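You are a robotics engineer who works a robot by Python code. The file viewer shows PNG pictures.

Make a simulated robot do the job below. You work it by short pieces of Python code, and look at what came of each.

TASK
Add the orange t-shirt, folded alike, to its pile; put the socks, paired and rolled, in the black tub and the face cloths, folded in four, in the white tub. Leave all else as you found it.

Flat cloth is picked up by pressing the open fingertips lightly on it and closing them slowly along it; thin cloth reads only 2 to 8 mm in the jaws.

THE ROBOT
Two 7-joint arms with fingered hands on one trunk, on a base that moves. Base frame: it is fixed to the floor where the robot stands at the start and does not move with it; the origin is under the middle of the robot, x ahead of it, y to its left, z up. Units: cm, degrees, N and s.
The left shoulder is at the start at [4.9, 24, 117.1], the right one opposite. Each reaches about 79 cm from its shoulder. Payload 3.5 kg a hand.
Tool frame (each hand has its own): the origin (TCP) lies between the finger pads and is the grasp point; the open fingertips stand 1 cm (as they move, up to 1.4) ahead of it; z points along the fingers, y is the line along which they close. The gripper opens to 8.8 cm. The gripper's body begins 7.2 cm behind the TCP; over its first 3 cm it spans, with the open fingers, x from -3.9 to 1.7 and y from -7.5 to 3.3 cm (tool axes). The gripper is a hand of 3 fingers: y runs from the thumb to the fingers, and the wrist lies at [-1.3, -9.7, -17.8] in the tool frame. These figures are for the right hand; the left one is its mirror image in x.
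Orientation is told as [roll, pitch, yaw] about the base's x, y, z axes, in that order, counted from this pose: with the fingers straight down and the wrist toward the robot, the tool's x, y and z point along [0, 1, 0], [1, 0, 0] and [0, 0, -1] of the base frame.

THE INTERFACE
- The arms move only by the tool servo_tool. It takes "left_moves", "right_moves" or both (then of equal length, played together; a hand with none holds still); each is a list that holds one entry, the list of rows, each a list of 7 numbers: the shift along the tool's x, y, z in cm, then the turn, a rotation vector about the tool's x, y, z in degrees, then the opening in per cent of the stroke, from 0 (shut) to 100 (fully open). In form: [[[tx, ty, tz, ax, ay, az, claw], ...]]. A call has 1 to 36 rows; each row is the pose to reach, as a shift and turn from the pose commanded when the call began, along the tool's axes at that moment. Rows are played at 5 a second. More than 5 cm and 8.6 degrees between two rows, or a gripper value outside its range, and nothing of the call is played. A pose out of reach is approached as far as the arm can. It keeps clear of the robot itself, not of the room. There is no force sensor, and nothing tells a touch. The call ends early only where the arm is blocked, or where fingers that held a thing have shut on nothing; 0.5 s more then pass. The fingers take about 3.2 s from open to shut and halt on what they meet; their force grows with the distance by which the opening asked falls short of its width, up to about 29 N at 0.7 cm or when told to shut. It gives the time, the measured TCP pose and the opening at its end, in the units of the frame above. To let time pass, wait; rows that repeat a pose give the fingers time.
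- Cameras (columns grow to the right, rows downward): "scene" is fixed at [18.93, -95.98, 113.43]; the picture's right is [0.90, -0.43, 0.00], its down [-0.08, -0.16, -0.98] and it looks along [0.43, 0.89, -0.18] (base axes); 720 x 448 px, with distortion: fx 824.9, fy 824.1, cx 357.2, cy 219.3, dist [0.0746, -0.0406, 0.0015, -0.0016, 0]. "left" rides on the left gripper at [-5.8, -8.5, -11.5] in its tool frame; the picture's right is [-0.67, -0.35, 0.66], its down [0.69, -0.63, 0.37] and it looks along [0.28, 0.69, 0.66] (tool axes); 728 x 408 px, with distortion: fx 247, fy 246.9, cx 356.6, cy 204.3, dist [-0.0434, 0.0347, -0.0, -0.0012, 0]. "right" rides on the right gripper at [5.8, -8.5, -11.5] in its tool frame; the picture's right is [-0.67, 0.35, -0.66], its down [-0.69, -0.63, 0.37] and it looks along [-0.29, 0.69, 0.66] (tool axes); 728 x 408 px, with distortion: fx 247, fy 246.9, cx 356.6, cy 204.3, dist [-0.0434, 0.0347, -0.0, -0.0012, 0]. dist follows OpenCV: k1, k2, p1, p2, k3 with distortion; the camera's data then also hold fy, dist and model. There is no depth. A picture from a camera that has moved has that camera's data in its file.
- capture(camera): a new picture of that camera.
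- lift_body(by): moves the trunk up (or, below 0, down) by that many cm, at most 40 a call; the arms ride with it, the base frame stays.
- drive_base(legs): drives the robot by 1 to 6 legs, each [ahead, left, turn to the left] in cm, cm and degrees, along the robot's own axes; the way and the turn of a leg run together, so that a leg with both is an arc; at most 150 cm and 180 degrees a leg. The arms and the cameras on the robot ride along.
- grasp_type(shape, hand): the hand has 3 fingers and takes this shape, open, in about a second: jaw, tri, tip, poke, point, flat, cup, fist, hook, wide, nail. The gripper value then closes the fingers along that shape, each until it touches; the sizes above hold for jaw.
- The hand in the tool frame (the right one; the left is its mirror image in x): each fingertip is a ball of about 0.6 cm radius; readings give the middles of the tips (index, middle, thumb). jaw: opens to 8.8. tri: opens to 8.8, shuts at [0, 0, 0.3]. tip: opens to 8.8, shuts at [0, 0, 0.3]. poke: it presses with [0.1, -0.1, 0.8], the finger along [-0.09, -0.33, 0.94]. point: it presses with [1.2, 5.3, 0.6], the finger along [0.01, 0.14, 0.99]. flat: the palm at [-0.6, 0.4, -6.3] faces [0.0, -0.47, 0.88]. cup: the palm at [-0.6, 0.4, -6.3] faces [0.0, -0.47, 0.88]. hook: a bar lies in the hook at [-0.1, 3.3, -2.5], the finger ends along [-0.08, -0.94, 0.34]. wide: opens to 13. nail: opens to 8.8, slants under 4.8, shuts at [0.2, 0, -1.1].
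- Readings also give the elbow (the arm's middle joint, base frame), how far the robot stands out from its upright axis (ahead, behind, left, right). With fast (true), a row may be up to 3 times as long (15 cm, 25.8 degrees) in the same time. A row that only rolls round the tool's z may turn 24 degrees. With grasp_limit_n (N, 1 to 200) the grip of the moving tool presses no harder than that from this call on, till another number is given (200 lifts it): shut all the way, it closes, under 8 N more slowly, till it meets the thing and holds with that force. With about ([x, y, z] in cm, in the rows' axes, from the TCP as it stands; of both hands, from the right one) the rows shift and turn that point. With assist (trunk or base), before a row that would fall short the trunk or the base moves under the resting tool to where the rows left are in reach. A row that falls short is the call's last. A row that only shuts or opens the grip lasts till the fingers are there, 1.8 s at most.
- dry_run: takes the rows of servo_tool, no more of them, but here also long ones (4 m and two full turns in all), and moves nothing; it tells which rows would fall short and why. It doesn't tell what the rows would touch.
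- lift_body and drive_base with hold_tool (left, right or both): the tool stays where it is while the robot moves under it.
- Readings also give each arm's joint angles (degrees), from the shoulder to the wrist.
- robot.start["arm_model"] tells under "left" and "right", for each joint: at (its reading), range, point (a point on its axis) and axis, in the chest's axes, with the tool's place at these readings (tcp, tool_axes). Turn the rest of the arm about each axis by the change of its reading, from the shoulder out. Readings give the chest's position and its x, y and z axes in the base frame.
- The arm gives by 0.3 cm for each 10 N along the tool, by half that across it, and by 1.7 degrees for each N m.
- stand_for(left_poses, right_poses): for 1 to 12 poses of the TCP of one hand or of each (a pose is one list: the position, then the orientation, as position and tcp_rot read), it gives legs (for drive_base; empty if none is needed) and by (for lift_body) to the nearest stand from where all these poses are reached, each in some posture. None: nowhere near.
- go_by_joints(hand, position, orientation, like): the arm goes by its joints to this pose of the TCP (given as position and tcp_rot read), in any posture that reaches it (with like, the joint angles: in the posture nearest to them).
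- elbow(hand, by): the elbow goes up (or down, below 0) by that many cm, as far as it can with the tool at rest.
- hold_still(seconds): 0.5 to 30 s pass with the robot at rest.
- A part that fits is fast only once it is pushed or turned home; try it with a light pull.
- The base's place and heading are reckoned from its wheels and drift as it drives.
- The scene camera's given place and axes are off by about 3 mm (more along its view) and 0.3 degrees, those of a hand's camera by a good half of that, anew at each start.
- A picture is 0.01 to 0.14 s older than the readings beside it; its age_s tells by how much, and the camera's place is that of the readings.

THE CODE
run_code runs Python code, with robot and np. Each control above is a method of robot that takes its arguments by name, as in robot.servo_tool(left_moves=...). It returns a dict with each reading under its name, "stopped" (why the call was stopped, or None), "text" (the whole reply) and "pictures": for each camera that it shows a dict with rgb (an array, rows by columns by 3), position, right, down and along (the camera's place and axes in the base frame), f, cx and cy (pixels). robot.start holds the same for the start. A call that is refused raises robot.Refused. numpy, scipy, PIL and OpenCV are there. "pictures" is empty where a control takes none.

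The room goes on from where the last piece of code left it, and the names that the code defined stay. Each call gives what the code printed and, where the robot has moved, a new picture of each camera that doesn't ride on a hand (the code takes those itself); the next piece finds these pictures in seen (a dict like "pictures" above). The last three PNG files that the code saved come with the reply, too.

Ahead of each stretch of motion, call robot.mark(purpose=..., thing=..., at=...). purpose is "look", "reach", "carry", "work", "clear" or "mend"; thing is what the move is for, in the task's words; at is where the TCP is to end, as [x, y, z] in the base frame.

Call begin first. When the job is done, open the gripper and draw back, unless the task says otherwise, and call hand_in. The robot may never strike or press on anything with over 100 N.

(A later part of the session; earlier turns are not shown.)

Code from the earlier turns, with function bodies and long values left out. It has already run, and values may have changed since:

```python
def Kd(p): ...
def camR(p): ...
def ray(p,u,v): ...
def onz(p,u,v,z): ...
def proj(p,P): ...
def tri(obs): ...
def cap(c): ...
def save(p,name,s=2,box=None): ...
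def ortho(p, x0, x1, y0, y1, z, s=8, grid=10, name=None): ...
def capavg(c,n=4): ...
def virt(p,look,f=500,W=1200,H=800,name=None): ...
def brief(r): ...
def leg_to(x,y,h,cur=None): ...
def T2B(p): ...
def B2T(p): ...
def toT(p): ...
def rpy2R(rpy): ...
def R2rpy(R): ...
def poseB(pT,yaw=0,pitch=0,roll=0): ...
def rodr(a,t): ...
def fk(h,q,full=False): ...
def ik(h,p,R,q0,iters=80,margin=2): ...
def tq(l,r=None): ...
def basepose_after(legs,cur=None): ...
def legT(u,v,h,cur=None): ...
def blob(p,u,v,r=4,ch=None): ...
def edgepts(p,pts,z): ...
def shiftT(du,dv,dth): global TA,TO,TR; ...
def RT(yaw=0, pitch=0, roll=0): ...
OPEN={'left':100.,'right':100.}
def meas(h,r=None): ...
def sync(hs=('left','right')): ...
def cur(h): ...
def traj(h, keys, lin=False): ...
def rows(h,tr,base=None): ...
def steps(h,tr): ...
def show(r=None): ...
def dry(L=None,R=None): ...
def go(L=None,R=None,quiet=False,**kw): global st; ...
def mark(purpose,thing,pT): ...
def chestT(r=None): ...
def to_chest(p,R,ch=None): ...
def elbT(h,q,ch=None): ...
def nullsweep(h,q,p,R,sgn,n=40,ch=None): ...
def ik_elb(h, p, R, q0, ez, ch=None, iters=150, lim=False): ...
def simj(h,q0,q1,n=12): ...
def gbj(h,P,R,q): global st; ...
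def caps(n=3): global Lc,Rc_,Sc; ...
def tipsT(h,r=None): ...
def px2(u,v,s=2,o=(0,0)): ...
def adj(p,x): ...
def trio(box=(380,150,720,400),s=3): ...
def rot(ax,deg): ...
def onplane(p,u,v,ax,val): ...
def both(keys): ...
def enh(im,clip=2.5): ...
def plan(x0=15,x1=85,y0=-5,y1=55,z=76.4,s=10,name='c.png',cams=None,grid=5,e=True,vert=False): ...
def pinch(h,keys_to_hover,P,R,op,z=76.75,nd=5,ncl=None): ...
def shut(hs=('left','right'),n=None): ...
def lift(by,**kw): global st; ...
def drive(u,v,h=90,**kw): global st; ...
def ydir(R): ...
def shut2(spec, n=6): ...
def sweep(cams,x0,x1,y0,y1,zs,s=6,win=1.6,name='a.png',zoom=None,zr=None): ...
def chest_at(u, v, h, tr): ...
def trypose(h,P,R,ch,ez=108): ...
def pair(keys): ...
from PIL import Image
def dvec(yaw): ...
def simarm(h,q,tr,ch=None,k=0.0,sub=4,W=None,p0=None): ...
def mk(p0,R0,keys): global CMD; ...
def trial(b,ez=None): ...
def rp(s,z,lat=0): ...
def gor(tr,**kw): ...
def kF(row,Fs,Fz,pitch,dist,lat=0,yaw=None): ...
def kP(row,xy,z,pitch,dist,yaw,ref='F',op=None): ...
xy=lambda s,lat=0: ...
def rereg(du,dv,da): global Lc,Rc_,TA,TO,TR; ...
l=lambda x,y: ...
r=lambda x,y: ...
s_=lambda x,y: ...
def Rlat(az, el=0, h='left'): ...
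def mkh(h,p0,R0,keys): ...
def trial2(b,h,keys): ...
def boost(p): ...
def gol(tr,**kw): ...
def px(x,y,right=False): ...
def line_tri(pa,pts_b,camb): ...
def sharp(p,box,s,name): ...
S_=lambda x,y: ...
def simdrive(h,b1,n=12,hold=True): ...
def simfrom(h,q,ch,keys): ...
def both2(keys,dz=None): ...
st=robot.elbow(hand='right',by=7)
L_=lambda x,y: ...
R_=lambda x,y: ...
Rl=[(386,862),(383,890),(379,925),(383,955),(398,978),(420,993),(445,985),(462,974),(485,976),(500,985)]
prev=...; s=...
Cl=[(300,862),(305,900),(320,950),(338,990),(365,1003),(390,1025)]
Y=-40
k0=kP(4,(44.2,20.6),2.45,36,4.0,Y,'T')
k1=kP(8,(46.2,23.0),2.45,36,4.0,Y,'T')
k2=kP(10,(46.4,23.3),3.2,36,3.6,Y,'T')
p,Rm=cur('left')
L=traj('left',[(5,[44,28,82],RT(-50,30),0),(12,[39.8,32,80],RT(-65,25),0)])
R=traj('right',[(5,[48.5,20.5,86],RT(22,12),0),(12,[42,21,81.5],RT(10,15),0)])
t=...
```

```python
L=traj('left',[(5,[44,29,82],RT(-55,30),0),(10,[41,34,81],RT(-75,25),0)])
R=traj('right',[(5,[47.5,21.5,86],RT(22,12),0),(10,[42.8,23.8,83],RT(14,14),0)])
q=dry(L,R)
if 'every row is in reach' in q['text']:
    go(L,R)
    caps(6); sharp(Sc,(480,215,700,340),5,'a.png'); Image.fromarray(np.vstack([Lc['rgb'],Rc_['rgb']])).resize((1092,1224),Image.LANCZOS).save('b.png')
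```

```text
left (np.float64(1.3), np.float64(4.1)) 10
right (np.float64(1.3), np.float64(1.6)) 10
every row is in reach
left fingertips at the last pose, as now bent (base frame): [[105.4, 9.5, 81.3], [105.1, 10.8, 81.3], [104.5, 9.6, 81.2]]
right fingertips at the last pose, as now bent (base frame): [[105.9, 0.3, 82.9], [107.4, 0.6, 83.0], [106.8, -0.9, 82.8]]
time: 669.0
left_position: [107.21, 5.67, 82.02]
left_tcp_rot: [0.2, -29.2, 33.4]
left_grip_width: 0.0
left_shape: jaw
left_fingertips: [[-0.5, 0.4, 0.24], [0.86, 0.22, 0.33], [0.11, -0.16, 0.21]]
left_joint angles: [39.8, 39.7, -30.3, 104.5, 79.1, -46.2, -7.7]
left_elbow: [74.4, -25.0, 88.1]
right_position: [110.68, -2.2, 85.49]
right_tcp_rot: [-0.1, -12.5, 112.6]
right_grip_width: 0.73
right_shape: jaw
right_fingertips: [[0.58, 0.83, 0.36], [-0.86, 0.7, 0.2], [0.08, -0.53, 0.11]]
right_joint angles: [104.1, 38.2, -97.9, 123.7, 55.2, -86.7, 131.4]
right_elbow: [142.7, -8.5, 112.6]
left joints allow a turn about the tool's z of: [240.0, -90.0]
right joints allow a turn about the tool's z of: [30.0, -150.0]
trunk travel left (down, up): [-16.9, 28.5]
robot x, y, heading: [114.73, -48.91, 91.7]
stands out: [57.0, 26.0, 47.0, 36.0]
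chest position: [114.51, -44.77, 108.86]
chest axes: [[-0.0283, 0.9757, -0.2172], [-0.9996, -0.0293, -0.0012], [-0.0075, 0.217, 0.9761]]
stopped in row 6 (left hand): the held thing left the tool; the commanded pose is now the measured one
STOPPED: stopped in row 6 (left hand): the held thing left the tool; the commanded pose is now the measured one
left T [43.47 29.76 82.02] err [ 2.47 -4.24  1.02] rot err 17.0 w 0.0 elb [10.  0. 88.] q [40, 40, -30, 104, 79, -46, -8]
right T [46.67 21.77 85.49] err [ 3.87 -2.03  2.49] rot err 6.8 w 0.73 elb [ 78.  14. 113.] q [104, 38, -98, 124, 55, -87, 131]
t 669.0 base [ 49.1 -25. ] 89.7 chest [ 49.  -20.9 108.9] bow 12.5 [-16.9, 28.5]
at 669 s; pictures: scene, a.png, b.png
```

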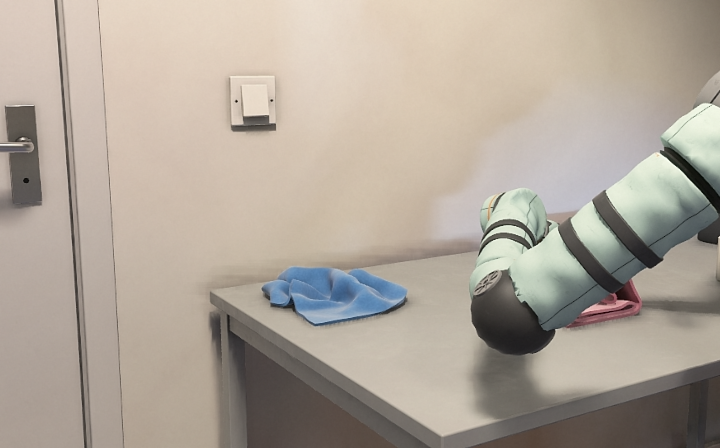

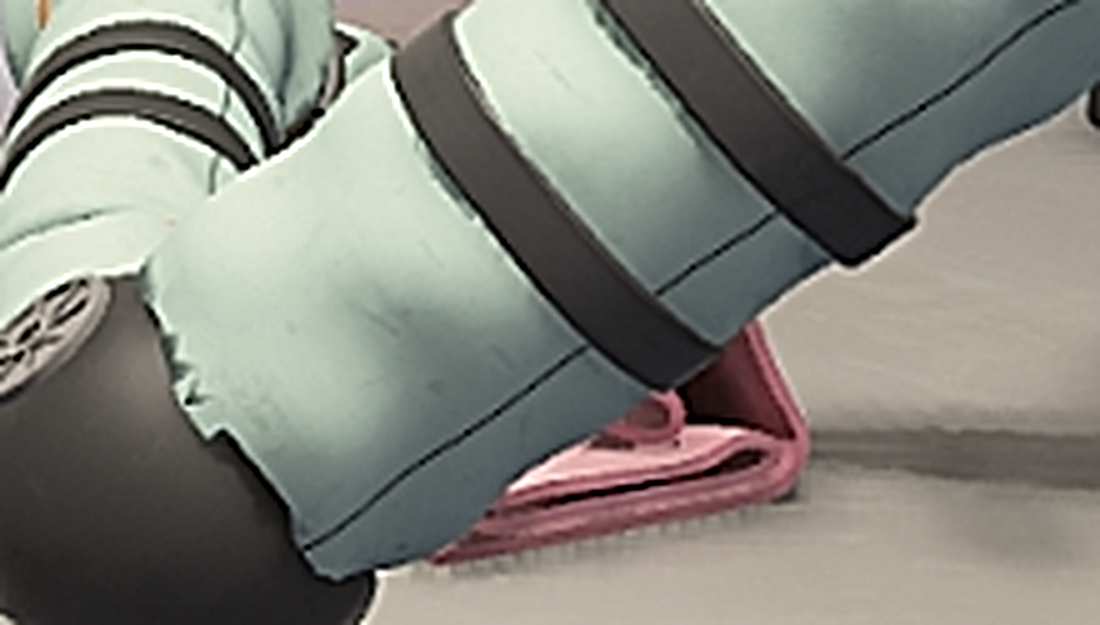

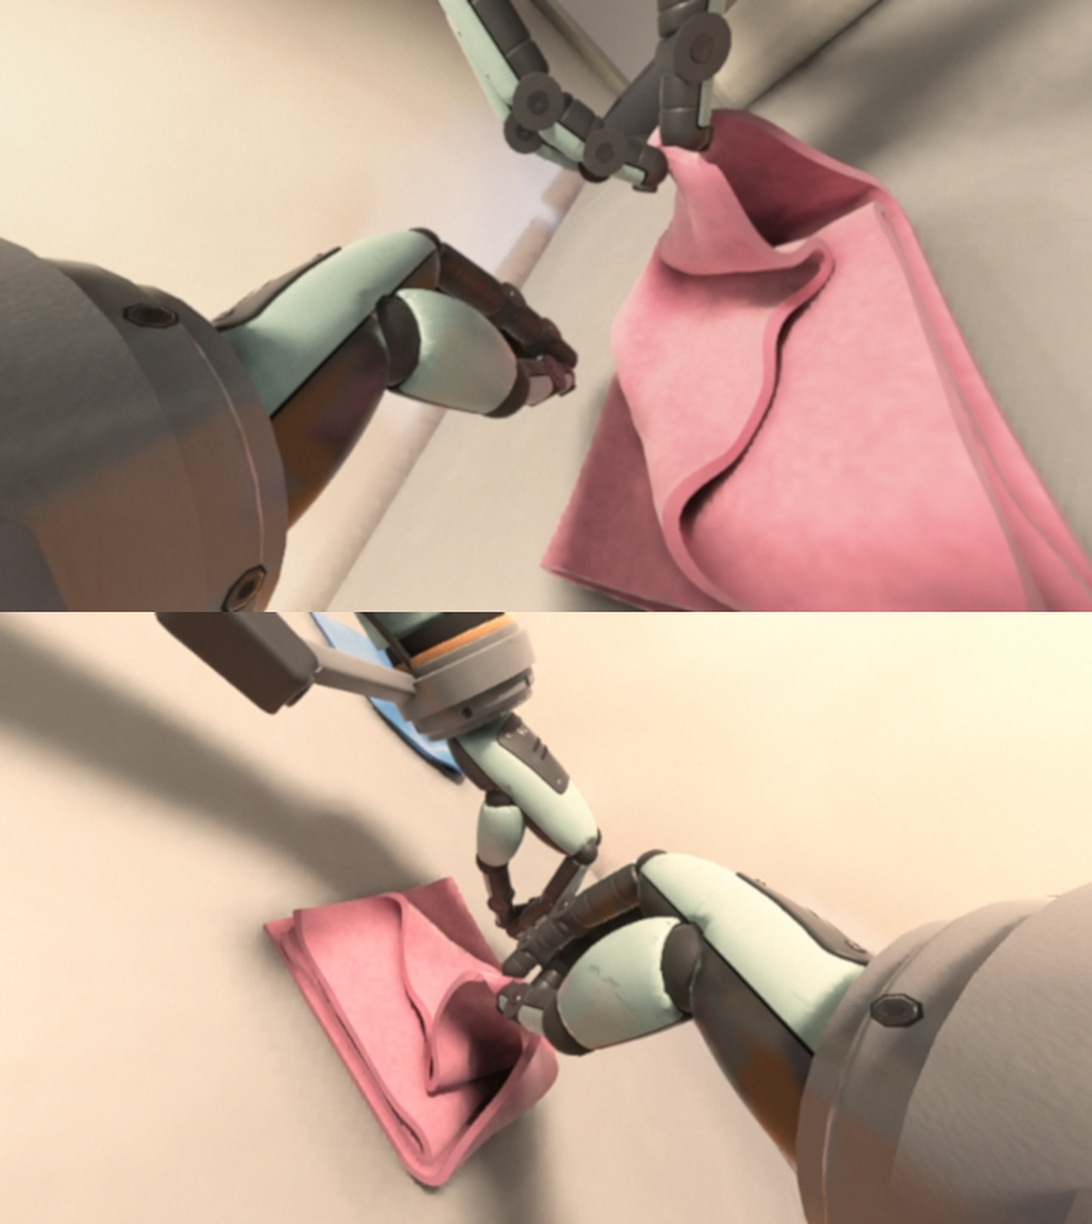

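```python
OPEN['left']=0
R=traj('right',[(4,[51,19.5,86.5],RT(28,12),0),(9,[55.3,16.8,85.8],RT(36,14),0)])
k=kP(9,(41.5,19.5),4.6,38,4.4,-42,'T')
L=traj('left',[(4,[40,26,85.5],RT(-52,32),20),k])
for h,t in (('left',L),('right',R)):
    x=simarm(h,st[h+'_joint angles'],t)[-1]; print(h,x[0].round(0),x[1].round(0),round(x[2],2),x[3].round(0))
q=dry(L,R)
if 'every row is in reach' in q['text']:
    go(L,R)
    caps(8); Image.fromarray(np.vstack([Lc['rgb'],Rc_['rgb']])).resize((1092,1224),Image.LANCZOS).save('b.png')
```

```text
left [ 12.  29. -23. 129.  40. -45.  11.] [ 12. -14.  81.] 0.0 [29.  8. 90.]
right [  99.   62. -103.  142.   33.  -67.  115.] [ 90.   9. 113.] 0.0 [ 64.   6. 101.]
left (np.float64(2.2), np.float64(2.3)) 9
right (np.float64(1.4), np.float64(1.9)) 9
every row is in reach
left fingertips at the last pose, as now bent (base frame): [[107.4, -3.5, 82.1], [106.2, -2.6, 82.0], [106.6, -3.5, 81.8]]
right fingertips at the last pose, as now bent (base frame): [[118.6, -6.7, 85.7], [119.8, -5.8, 85.8], [119.8, -7.4, 85.6]]
left T [42.64 20.67 82.1 ] err [0.1  0.02 0.06] rot err 0.2 w 3.11 elb [ 12. -14.  81.] q [12, 29, -23, 129, 40, -46, 12]
right T [55.42 16.7  85.8 ] err [ 0.12 -0.1   0.  ] rot err 0.2 w 0.64 elb [ 90.   9. 113.] q [98, 62, -102, 142, 34, -68, 114]
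t 671.5 base [ 49.1 -25. ] 89.7 chest [ 49.1 -21.  108.8] bow 12.5 [-16.9, 28.5]
at 672 s; pictures: scene, b.png
```

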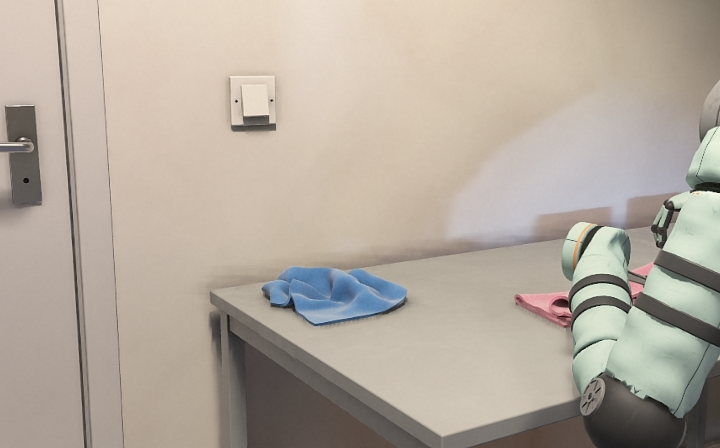

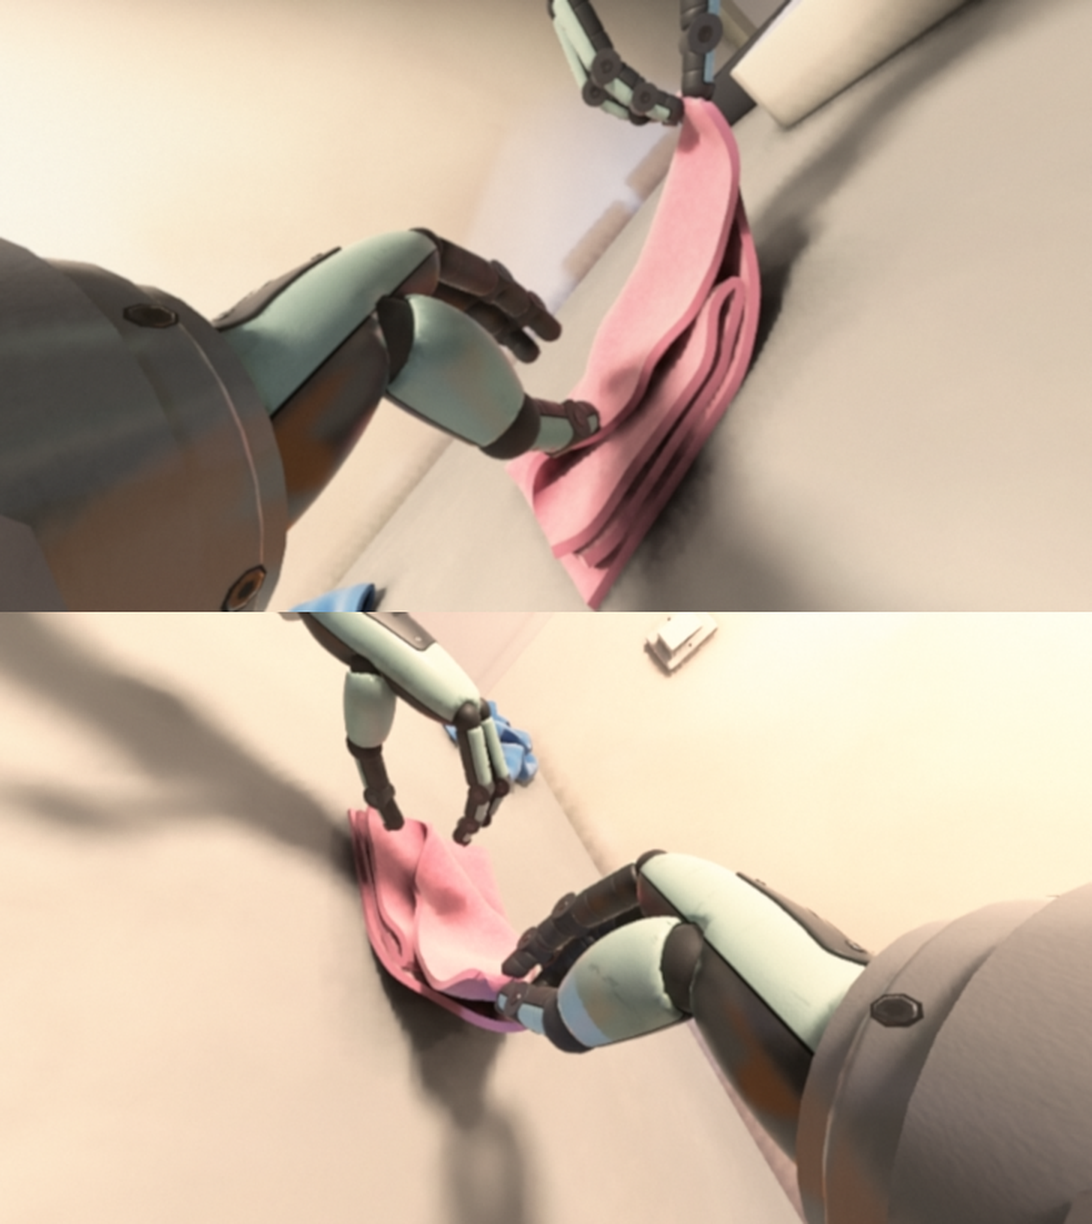

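```python
caps(1)
show()
```

```text
left T [42.64 20.67 82.1 ] err [0.1  0.02 0.06] rot err 0.2 w 3.11 elb [ 12. -14.  81.] q [12, 29, -23, 129, 40, -46, 12]
right T [55.42 16.7  85.8 ] err [ 0.12 -0.1   0.  ] rot err 0.2 w 0.64 elb [ 90.   9. 113.] q [98, 62, -102, 142, 34, -68, 114]
t 671.5 base [ 49.1 -25. ] 89.7 chest [ 49.1 -21.  108.8] bow 12.5 [-16.9, 28.5]
at 672 s; pictures: none, as the robot has not moved
```

```python
trio(box=(360,120,720,400),s=3)
plan(25,70,5,45,z=77,s=14,name='c.png')
```

```text
at 672 s; pictures: a.png, b.png, c.png
```

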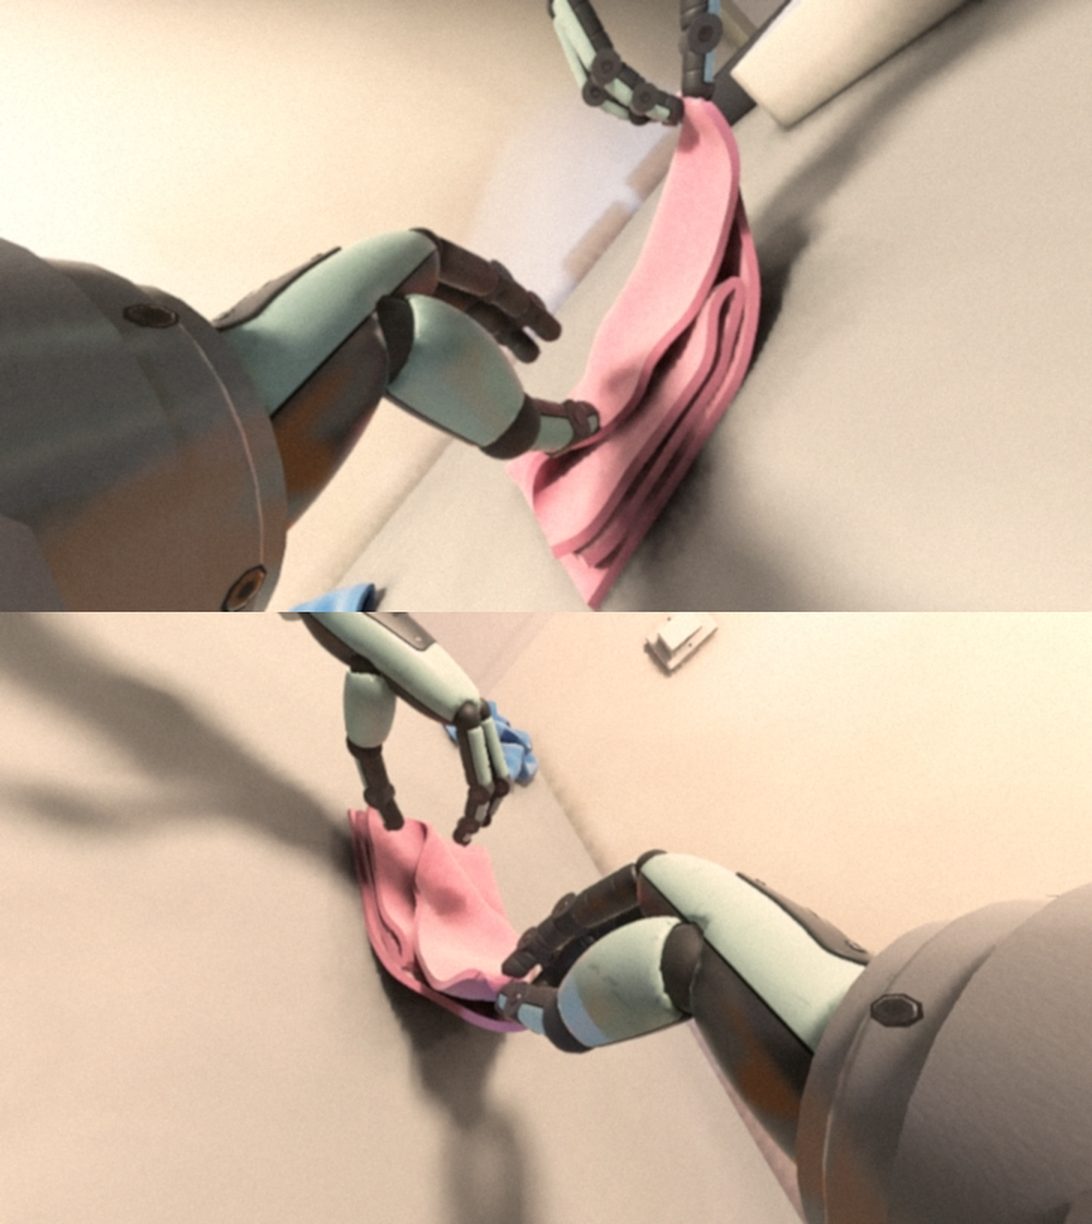

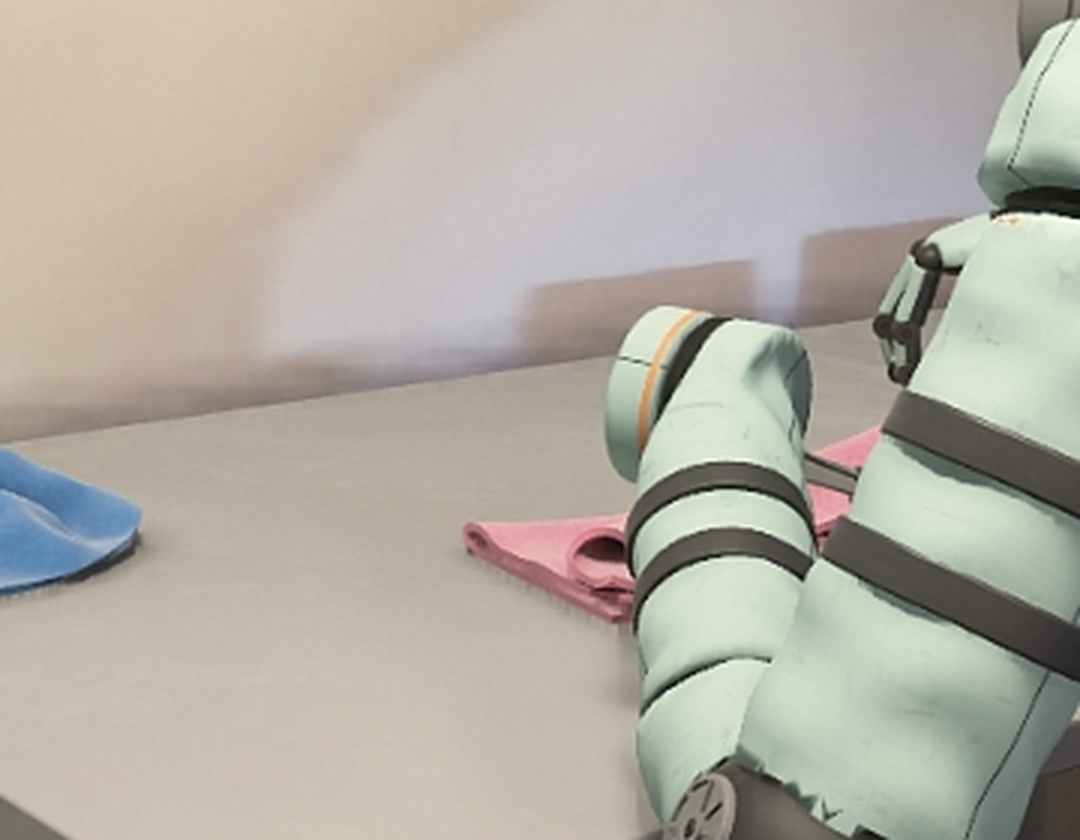

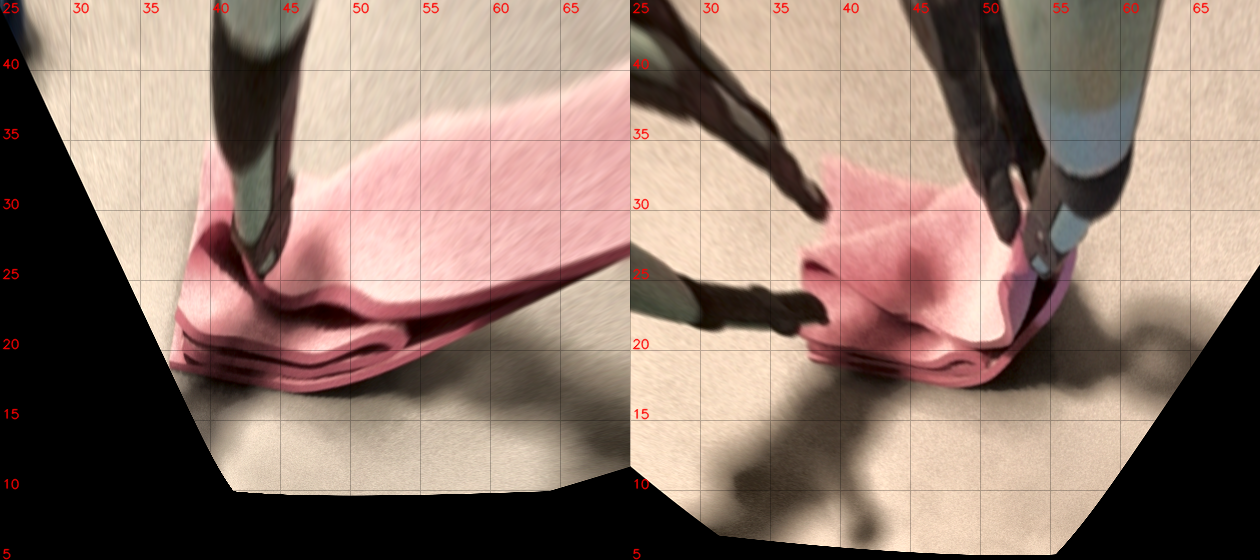

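```python
caps(4)
sharp(Lc,(320,50,530,408),4,'a.png')
sharp(Rc_,(215,115,375,295),6,'b.png')
sharp(Sc,(500,270,620,340),8,'c.png')
print(tipsT('left').round(1),tipsT('right').round(1),Lc['position'],Rc_['position'])
```

```text
[[44.3 21.8 83.2]
 [43.2 22.7 83.2]
 [41.6 19.5 80.5]] [[54.4 17.2 85.7]
 [55.7 17.8 85.8]
 [55.5 16.3 85.6]] [37.77659649  6.50865447 85.93      ] [57.30276624  4.31612285 95.01      ]
at 672 s; pictures: a.png, b.png, c.png
```

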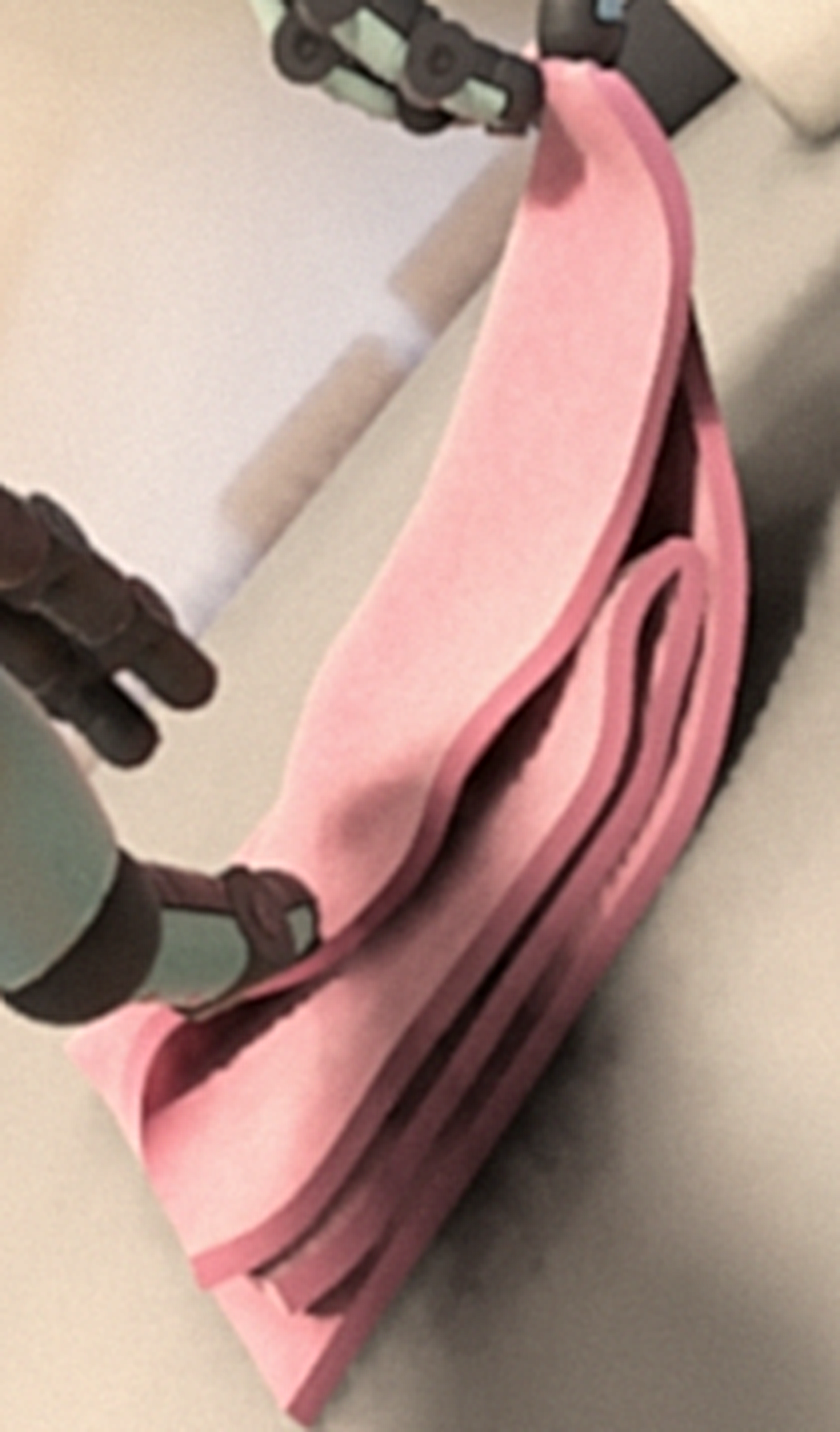

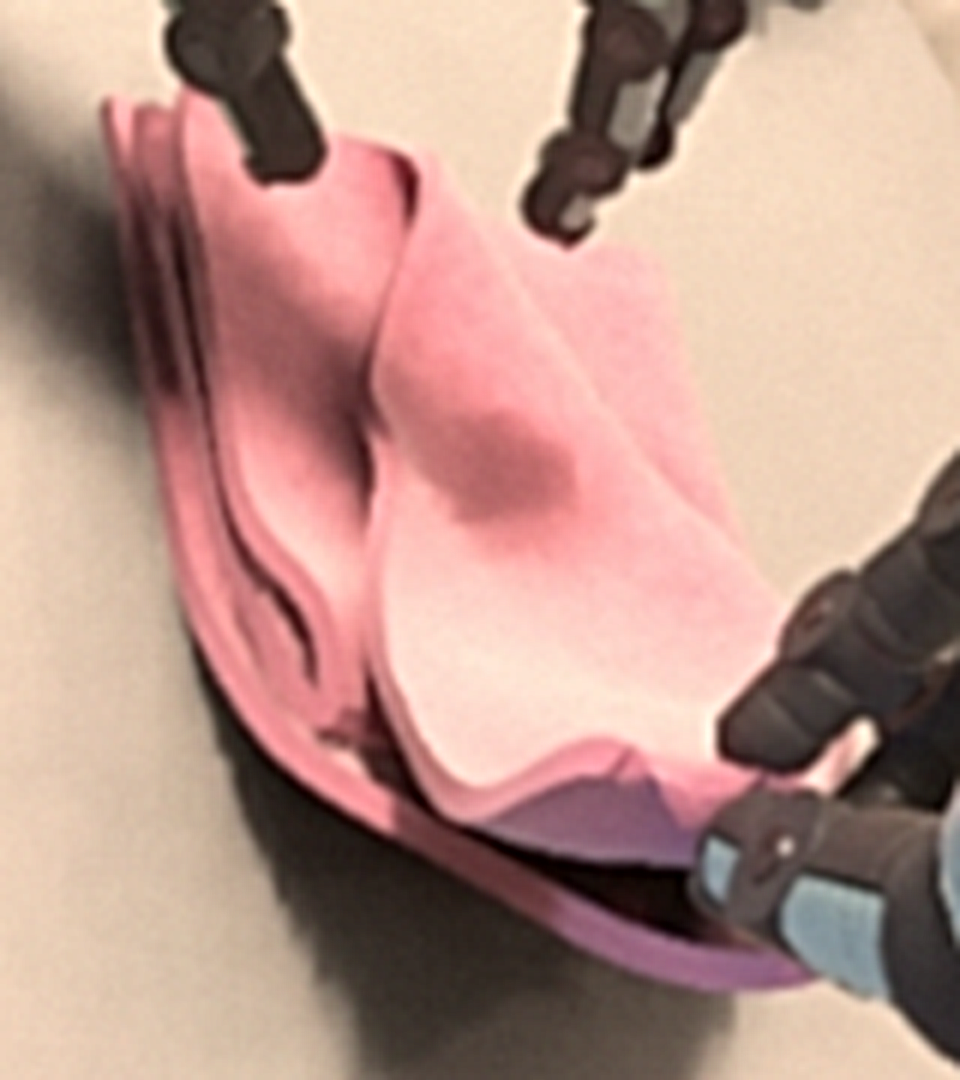

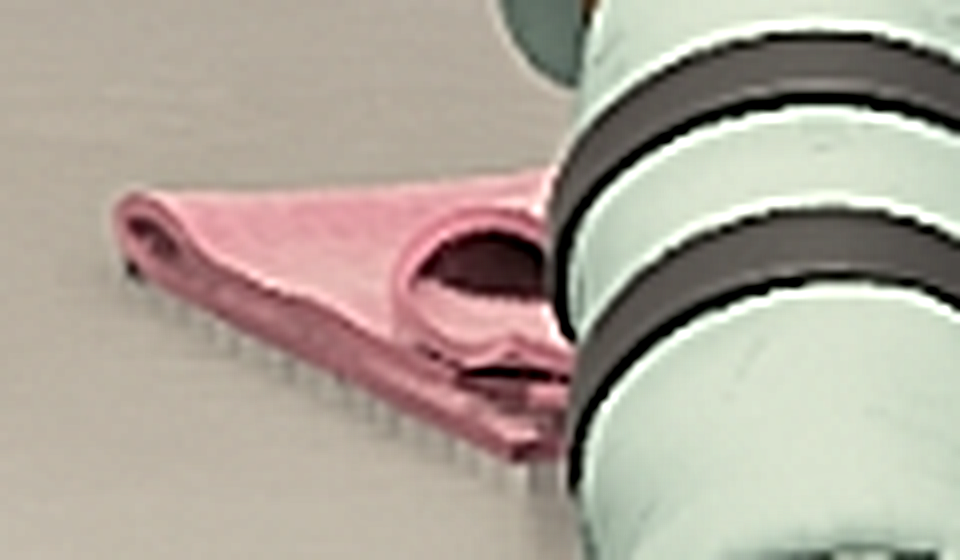

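```python
fl=lambda x,y:(Lc,320+x/4-0.375,50+y/4-0.375)
fr=lambda x,y:(Rc_,215+x/6-0.42,115+y/6-0.42)
Dl=[(150,1170),(138,1100),(150,1045),(190,1015),(260,990),(330,955),(390,900),(430,835),(452,765),(500,705),(560,650),(610,550),(655,420),(682,300),(680,200),(640,120),(605,75)]
Dr=[(360,145),(415,160),(418,200),(390,290),(372,380),(380,450),(372,540),(372,640),(395,720),(430,785),(470,812),(530,785),(600,752),(640,762),(690,820)]
prev=None;s=0
for q in Dl:
    P,e=line_tri(fl(*q),Dr,fr)
    if prev is not None: s+=np.linalg.norm(P-prev)
    prev=P; print(q,P,e,round(s,1))
print('C near edge')
Cl=[(203,1275),(290,1220),(350,1130),(420,1030),(510,900),(600,780),(625,660),(650,590),(690,555)]
Cr=[(180,95),(178,160),(200,260),(215,400),(235,490),(290,570),(322,630),(330,700)]
for q in Cl: print(q,line_tri(fl(*q),Cr,fr))
print('A near edge')
Al=[(300,1418),(380,1270),(480,1110),(600,950),(700,810),(735,680),(735,530),(700,380)]
Ar=[(110,100),(125,200),(150,400),(180,560),(215,670),(290,765),(400,820),(550,910),(700,970),(800,965)]
for q in Al: print(q,line_tri(fl(*q),Ar,fr))
fs=lambda x,y:(Sc,500+x/8-0.44,270+y/8-0.44)
print('Ccorner',tri([fl(203,1275),fr(180,95)]),'Acorner',tri([fl(300,1418),fr(110,100),fs(515,450)]),'farleft',tri([fl(68,1045),fr(655,255),fs(122,205)]),'loop',tri([fl(138,1100),fs(400,290)]))
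```

```text
(150, 1170) [38.4 24.3 77.8] 0.0 0
(138, 1100) [39.2 24.6 78.5] 0.03 1.1
(150, 1045) [39.9 23.8 79.2] 0.04 2.4
(190, 1015) [40.4 22.  79.7] 0.0 4.3
(260, 990) [41.8 23.2 78.4] 0.0 6.6
(330, 955) [43.  22.7 77.8] 0.01 8.0
(390, 900) [44.2 21.9 77.8] 0.01 9.4
(430, 835) [45.4 21.3 78.1] 0.0 10.8
(452, 765) [46.2 20.5 78.8] 0.0 12.1
(500, 705) [47.3 19.8 79. ] 0.0 13.5
(560, 650) [48.6 19.3 78.8] 0.0 14.9
(610, 550) [50.  18.2 79.5] 0.0 16.8
(655, 420) [51.6 17.1 80.5] 0.0 19.0
(682, 300) [52.9 16.2 81.6] 0.0 20.9
(680, 200) [52.4 14.9 83. ] 0.0 22.9
(640, 120) [51.6 14.1 84.4] 0.0 24.7
(605, 75) [51.2 13.8 85.2] 0.0 25.6
C near edge
(203, 1275) (array([37.8, 20.6, 77.7]), np.float64(0.28))
(290, 1220) (array([38.9, 20. , 77.7]), np.float64(0.0))
(350, 1130) (array([40.2, 19.5, 77.8]), np.float64(0.0))
(420, 1030) (array([41.9, 19.3, 77.8]), np.float64(0.01))
(510, 900) (array([44.1, 18.7, 77.9]), np.float64(0.01))
(600, 780) (array([46.9, 18.8, 77.4]), np.float64(0.0))
(625, 660) (array([48.7, 18.4, 78.2]), np.float64(0.0))
(650, 590) (array([49.8, 18. , 78.6]), np.float64(0.0))
(690, 555) (array([50.6, 17.7, 78.6]), np.float64(0.1))
A near edge
(300, 1418) (array([37.1, 20.1, 76.1]), np.float64(0.0))
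(380, 1270) (array([39.1, 19.5, 76.5]), np.float64(0.0))
(480, 1110) (array([41.5, 18.8, 76.7]), np.float64(0.01))
(600, 950) (array([44.4, 18.4, 76.4]), np.float64(0.0))
(700, 810) (array([47.5, 18.4, 75.8]), np.float64(0.0))
(735, 680) (array([49.2, 17.5, 76.9]), np.float64(0.0))
(735, 530) (array([49.5, 15.8, 79.3]), np.float64(0.0))
(700, 380) (array([48.9, 14.2, 81.8]), np.float64(0.0))
Ccorner (array([37.7607822 , 20.61262155, 77.73680313]), array([0.28, 0.28])) Acorner (array([37.09995692, 19.96634905, 76.21056737]), array([0.01, 0.07, 0.08])) farleft (array([39.47315981, 33.04508592, 77.42921293]), array([0.29, 0.16, 0.22])) loop (array([39.21550947, 25.26017163, 77.89801512]), array([0.39, 0.39]))
at 672 s; pictures: none, as the robot has not moved
```

```python
Lo,Ro=dict(Lc),dict(Rc_)
k=kP(5,(44.9,18.3),3.1,38,5.2,-28,ref='T')
L=traj('left',[k])
q=dry(L)
if 'every row is in reach' in q['text']:
    mark('mend','face cloths',k[1]); gol(L)
    caps(4); trio(); print(tipsT('left').round(2))
    sharp(Lc,(320,100,540,408),4,'c.png')
```

```text
left (np.float64(0.7), np.float64(2.8)) 5
every row is in reach
left fingertips at the last pose, as now bent (base frame): [[111.2, -2.6, 81.9], [110.0, -2.0, 81.9], [109.2, -5.6, 79.3]]
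steps (np.float64(0.7), np.float64(2.8)) lowest elbow [ 23. -19.  78.] max err 0.00 qend [  4.   7. -26. 129.  14. -50.  15.]
left T [45.87 19.94 80.81] err [ 0.1  -0.01  0.02] rot err 0.2 w 3.92 elb [ 22. -19.  78.] q [5, 9, -28, 129, 12, -50, 18]
right T [55.45 16.69 85.82] err [ 0.15 -0.11  0.02] rot err 0.2 w 0.64 elb [ 90.   9. 113.] q [98, 62, -102, 142, 34, -68, 114]
t 673.1 base [ 49.1 -25. ] 89.7 chest [ 49.2 -21.1 108.8] bow 12.5 [-16.9, 28.5]
[[47.4  21.73 82.17]
 [46.01 22.32 82.13]
 [44.92 18.22 79.08]]
at 673 s; pictures: scene, a.png, b.png, c.png
```

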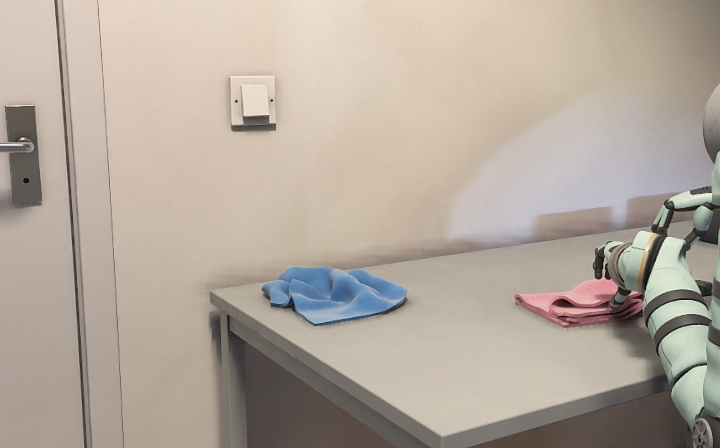

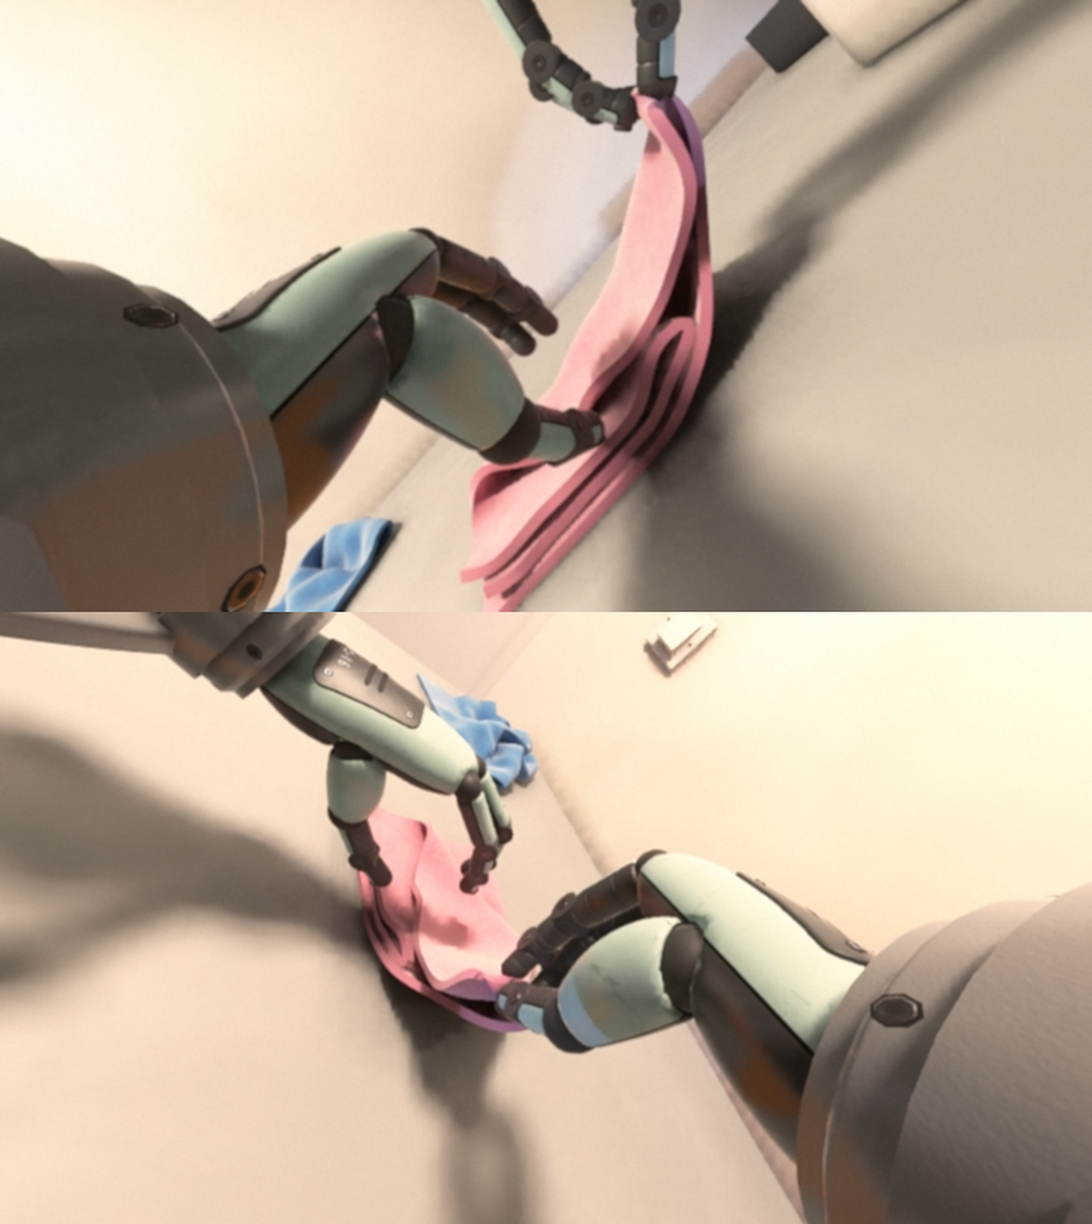

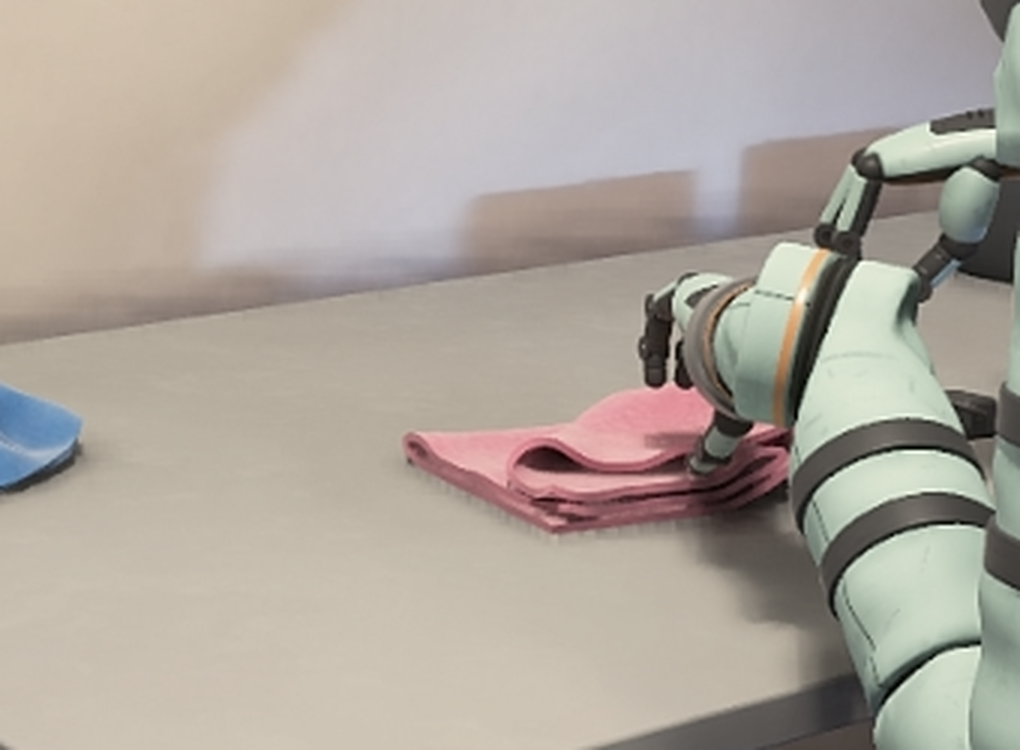

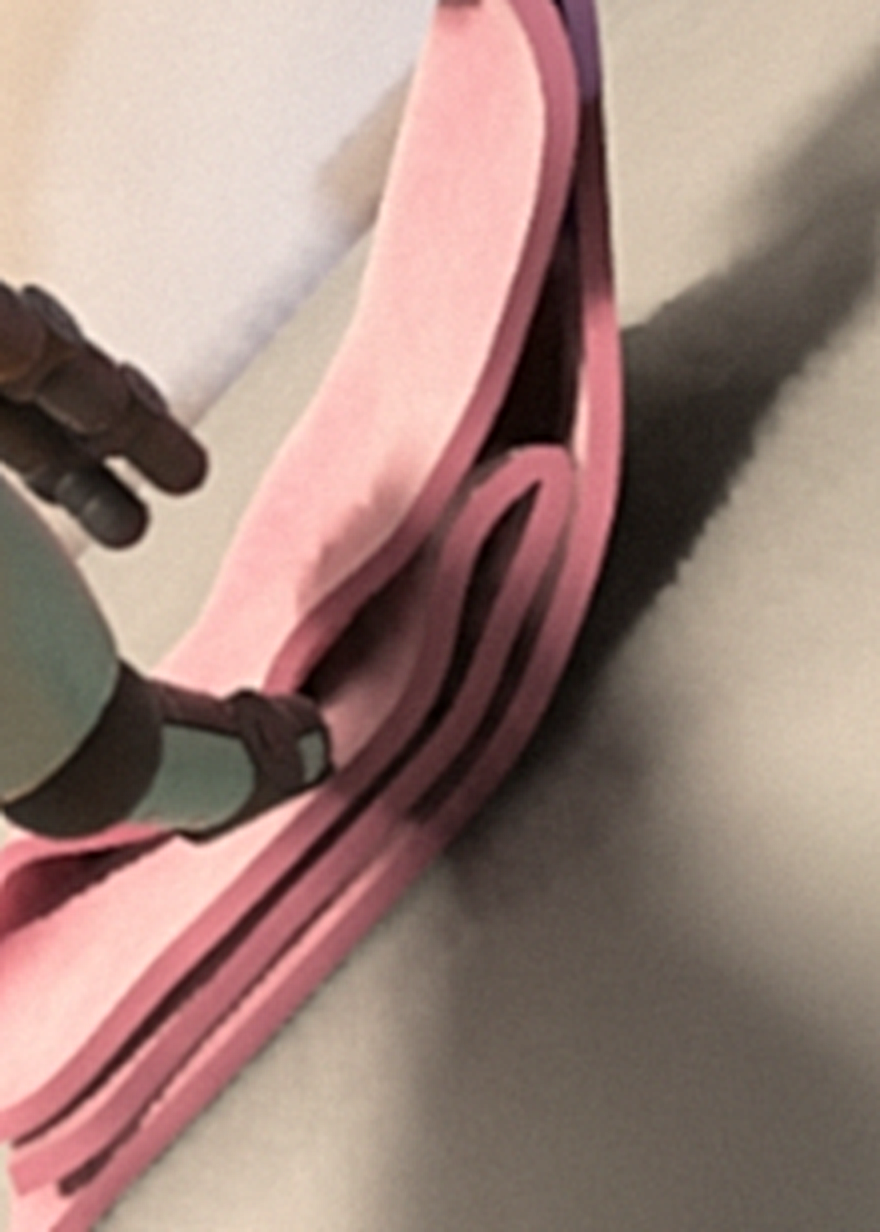

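```python
flo=lambda x,y:(Lo,320+x/4-0.375,50+y/4-0.375)
fl=lambda x,y:(Lc,320+x/4-0.375,100+y/4-0.375)
Dn=[(275,690),(300,650),(340,600),(400,550),(450,470),(500,380),(540,250),(562,130)]
for q in Dn: print(q,line_tri(fl(*q),Dr,fr),line_tri(fl(*q),Dl,flo))
print()
Cn=[(10,1125),(130,1010),(250,880),(340,790),(400,720),(432,660),(445,580),(470,510),(530,465)]
for q in Cn: print(q,line_tri(fl(*q),Cr,fr),line_tri(fl(*q),Cl,flo))
print(Lc['position'])
sharp(Sc,(530,270,650,340),8,'a.png')
```

```text
(275, 690) (array([45.8, 20.8, 78.5]), np.float64(0.01)) (array([45.8, 20.7, 78.6]), np.float64(0.0))
(300, 650) (array([46.5, 20.4, 78.8]), np.float64(0.0)) (array([46.6, 20.8, 78.6]), np.float64(0.0))
(340, 600) (array([47.5, 19.7, 79.1]), np.float64(0.0)) (array([46.9, 16.9, 80.1]), np.float64(0.0))
(400, 550) (array([48.6, 19.2, 79. ]), np.float64(0.0)) (array([48.4, 18.4, 79.3]), np.float64(0.0))
(450, 470) (array([49.8, 18.3, 79.5]), np.float64(0.0)) (array([49.6, 17.9, 79.7]), np.float64(0.0))
(500, 380) (array([51. , 17.6, 80. ]), np.float64(0.0)) (array([51.1, 17.9, 79.9]), np.float64(0.01))
(540, 250) (array([52.3, 16.7, 81.1]), np.float64(0.0)) (array([52.3, 16.7, 81.1]), np.float64(0.01))
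(562, 130) (array([53.2, 15.8, 82.1]), np.float64(0.0)) (array([53.4, 16.1, 82. ]), np.float64(0.01))

(10, 1125) (array([38.5, 20.1, 77.8]), np.float64(0.01)) (array([38.6, 19.9, 77.9]), np.float64(0.0))
(130, 1010) (array([40.9, 19.5, 77.7]), np.float64(0.0)) (array([40.8, 19.9, 77.5]), np.float64(0.0))
(250, 880) (array([43.4, 19. , 77.8]), np.float64(0.01)) (array([43.4, 19.2, 77.7]), np.float64(0.0))
(340, 790) (array([45.2, 18.6, 77.7]), np.float64(0.0)) (array([45.2, 19.1, 77.5]), np.float64(0.0))
(400, 720) (array([46.5, 18.3, 77.8]), np.float64(0.01)) (array([46.5, 18. , 77.9]), np.float64(0.0))
(432, 660) (array([47.5, 18.5, 77.8]), np.float64(0.0)) (array([47.5, 18.3, 77.9]), np.float64(0.01))
(445, 580) (array([48.3, 17.8, 78.8]), np.float64(0.0)) (array([48.1, 17.2, 79.1]), np.float64(0.0))
(470, 510) (array([49.2, 17.6, 79.2]), np.float64(0.0)) (array([49.2, 17.4, 79.2]), np.float64(0.12))
(530, 465) (array([50.4, 17.8, 78.8]), np.float64(0.0)) (array([51.1, 19.3, 78. ]), np.float64(0.14))
[44.5392575   5.01529717 84.65      ]
at 673 s; pictures: a.png
```

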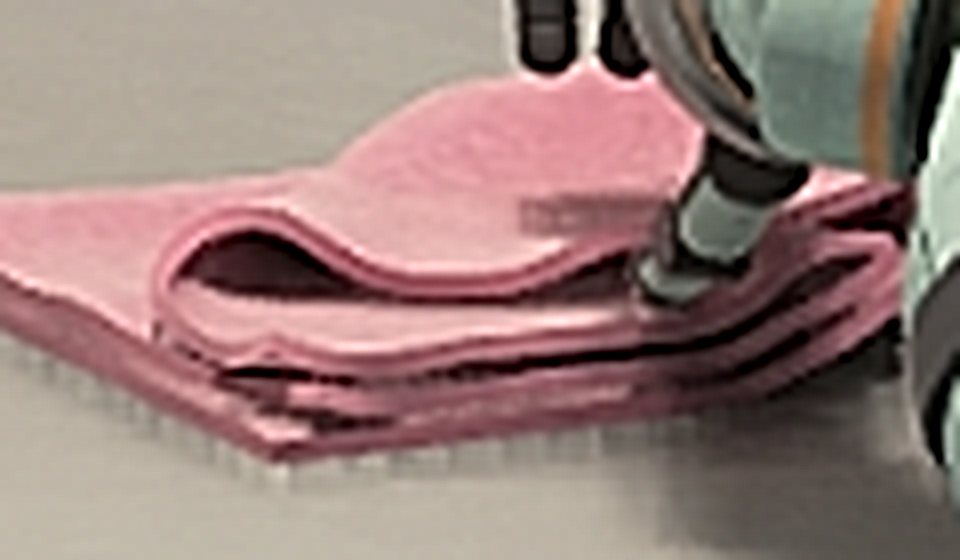

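```python
ks=[kP(2,(46.1,18.7),2.45,41,5.2,-26,ref='T'),kP(4,(46.5,19.7),2.05,44,5.2,-25,ref='T'),kP(7,(47.1,21.4),2.0,45,5.2,-25,ref='T'),kP(10,(47.5,22.4),2.3,45,5.2,-25,ref='T'),kP(12,(47.5,22.6),3.0,45,5.2,-25,ref='T')]
L=traj('left',ks)
q=dry(L)
if 'every row is in reach' in q['text']:
    mark('mend','face cloths',ks[-1][1]); gol(L)
    caps(4); print(tipsT('left').round(2))
    sharp(Lc,(320,100,540,408),4,'a.png'); sharp(Sc,(520,260,640,340),8,'b.png'); sharp(Rc_,(215,115,375,295),6,'c.png')
```

```text
left (np.float64(0.7), np.float64(1.8)) 12
every row is in reach
left fingertips at the last pose, as now bent (base frame): [[113.4, 1.8, 82.5], [112.1, 2.4, 82.5], [111.5, -1.5, 78.9]]
steps (np.float64(0.7), np.float64(1.8)) lowest elbow [ 25. -17.  78.] max err 0.00 qend [  8.   3. -27. 119.   1. -37.  17.]
left T [48.29 23.99 80.86] err [ 0.11 -0.09 -0.04] rot err 0.4 w 4.03 elb [ 23. -15.  78.] q [11, 7, -30, 120, -5, -40, 29]
right T [55.46 16.68 85.82] err [ 0.16 -0.12  0.02] rot err 0.2 w 0.64 elb [ 90.   9. 113.] q [98, 62, -102, 142, 34, -68, 114]
t 675.7 base [ 49.1 -25. ] 89.7 chest [ 49.2 -21.  108.8] bow 12.5 [-16.9, 28.5]
[[49.66 25.7  82.48]
 [48.23 26.21 82.43]
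 [47.51 22.42 78.92]]
at 676 s; pictures: scene, a.png, b.png, c.png
```

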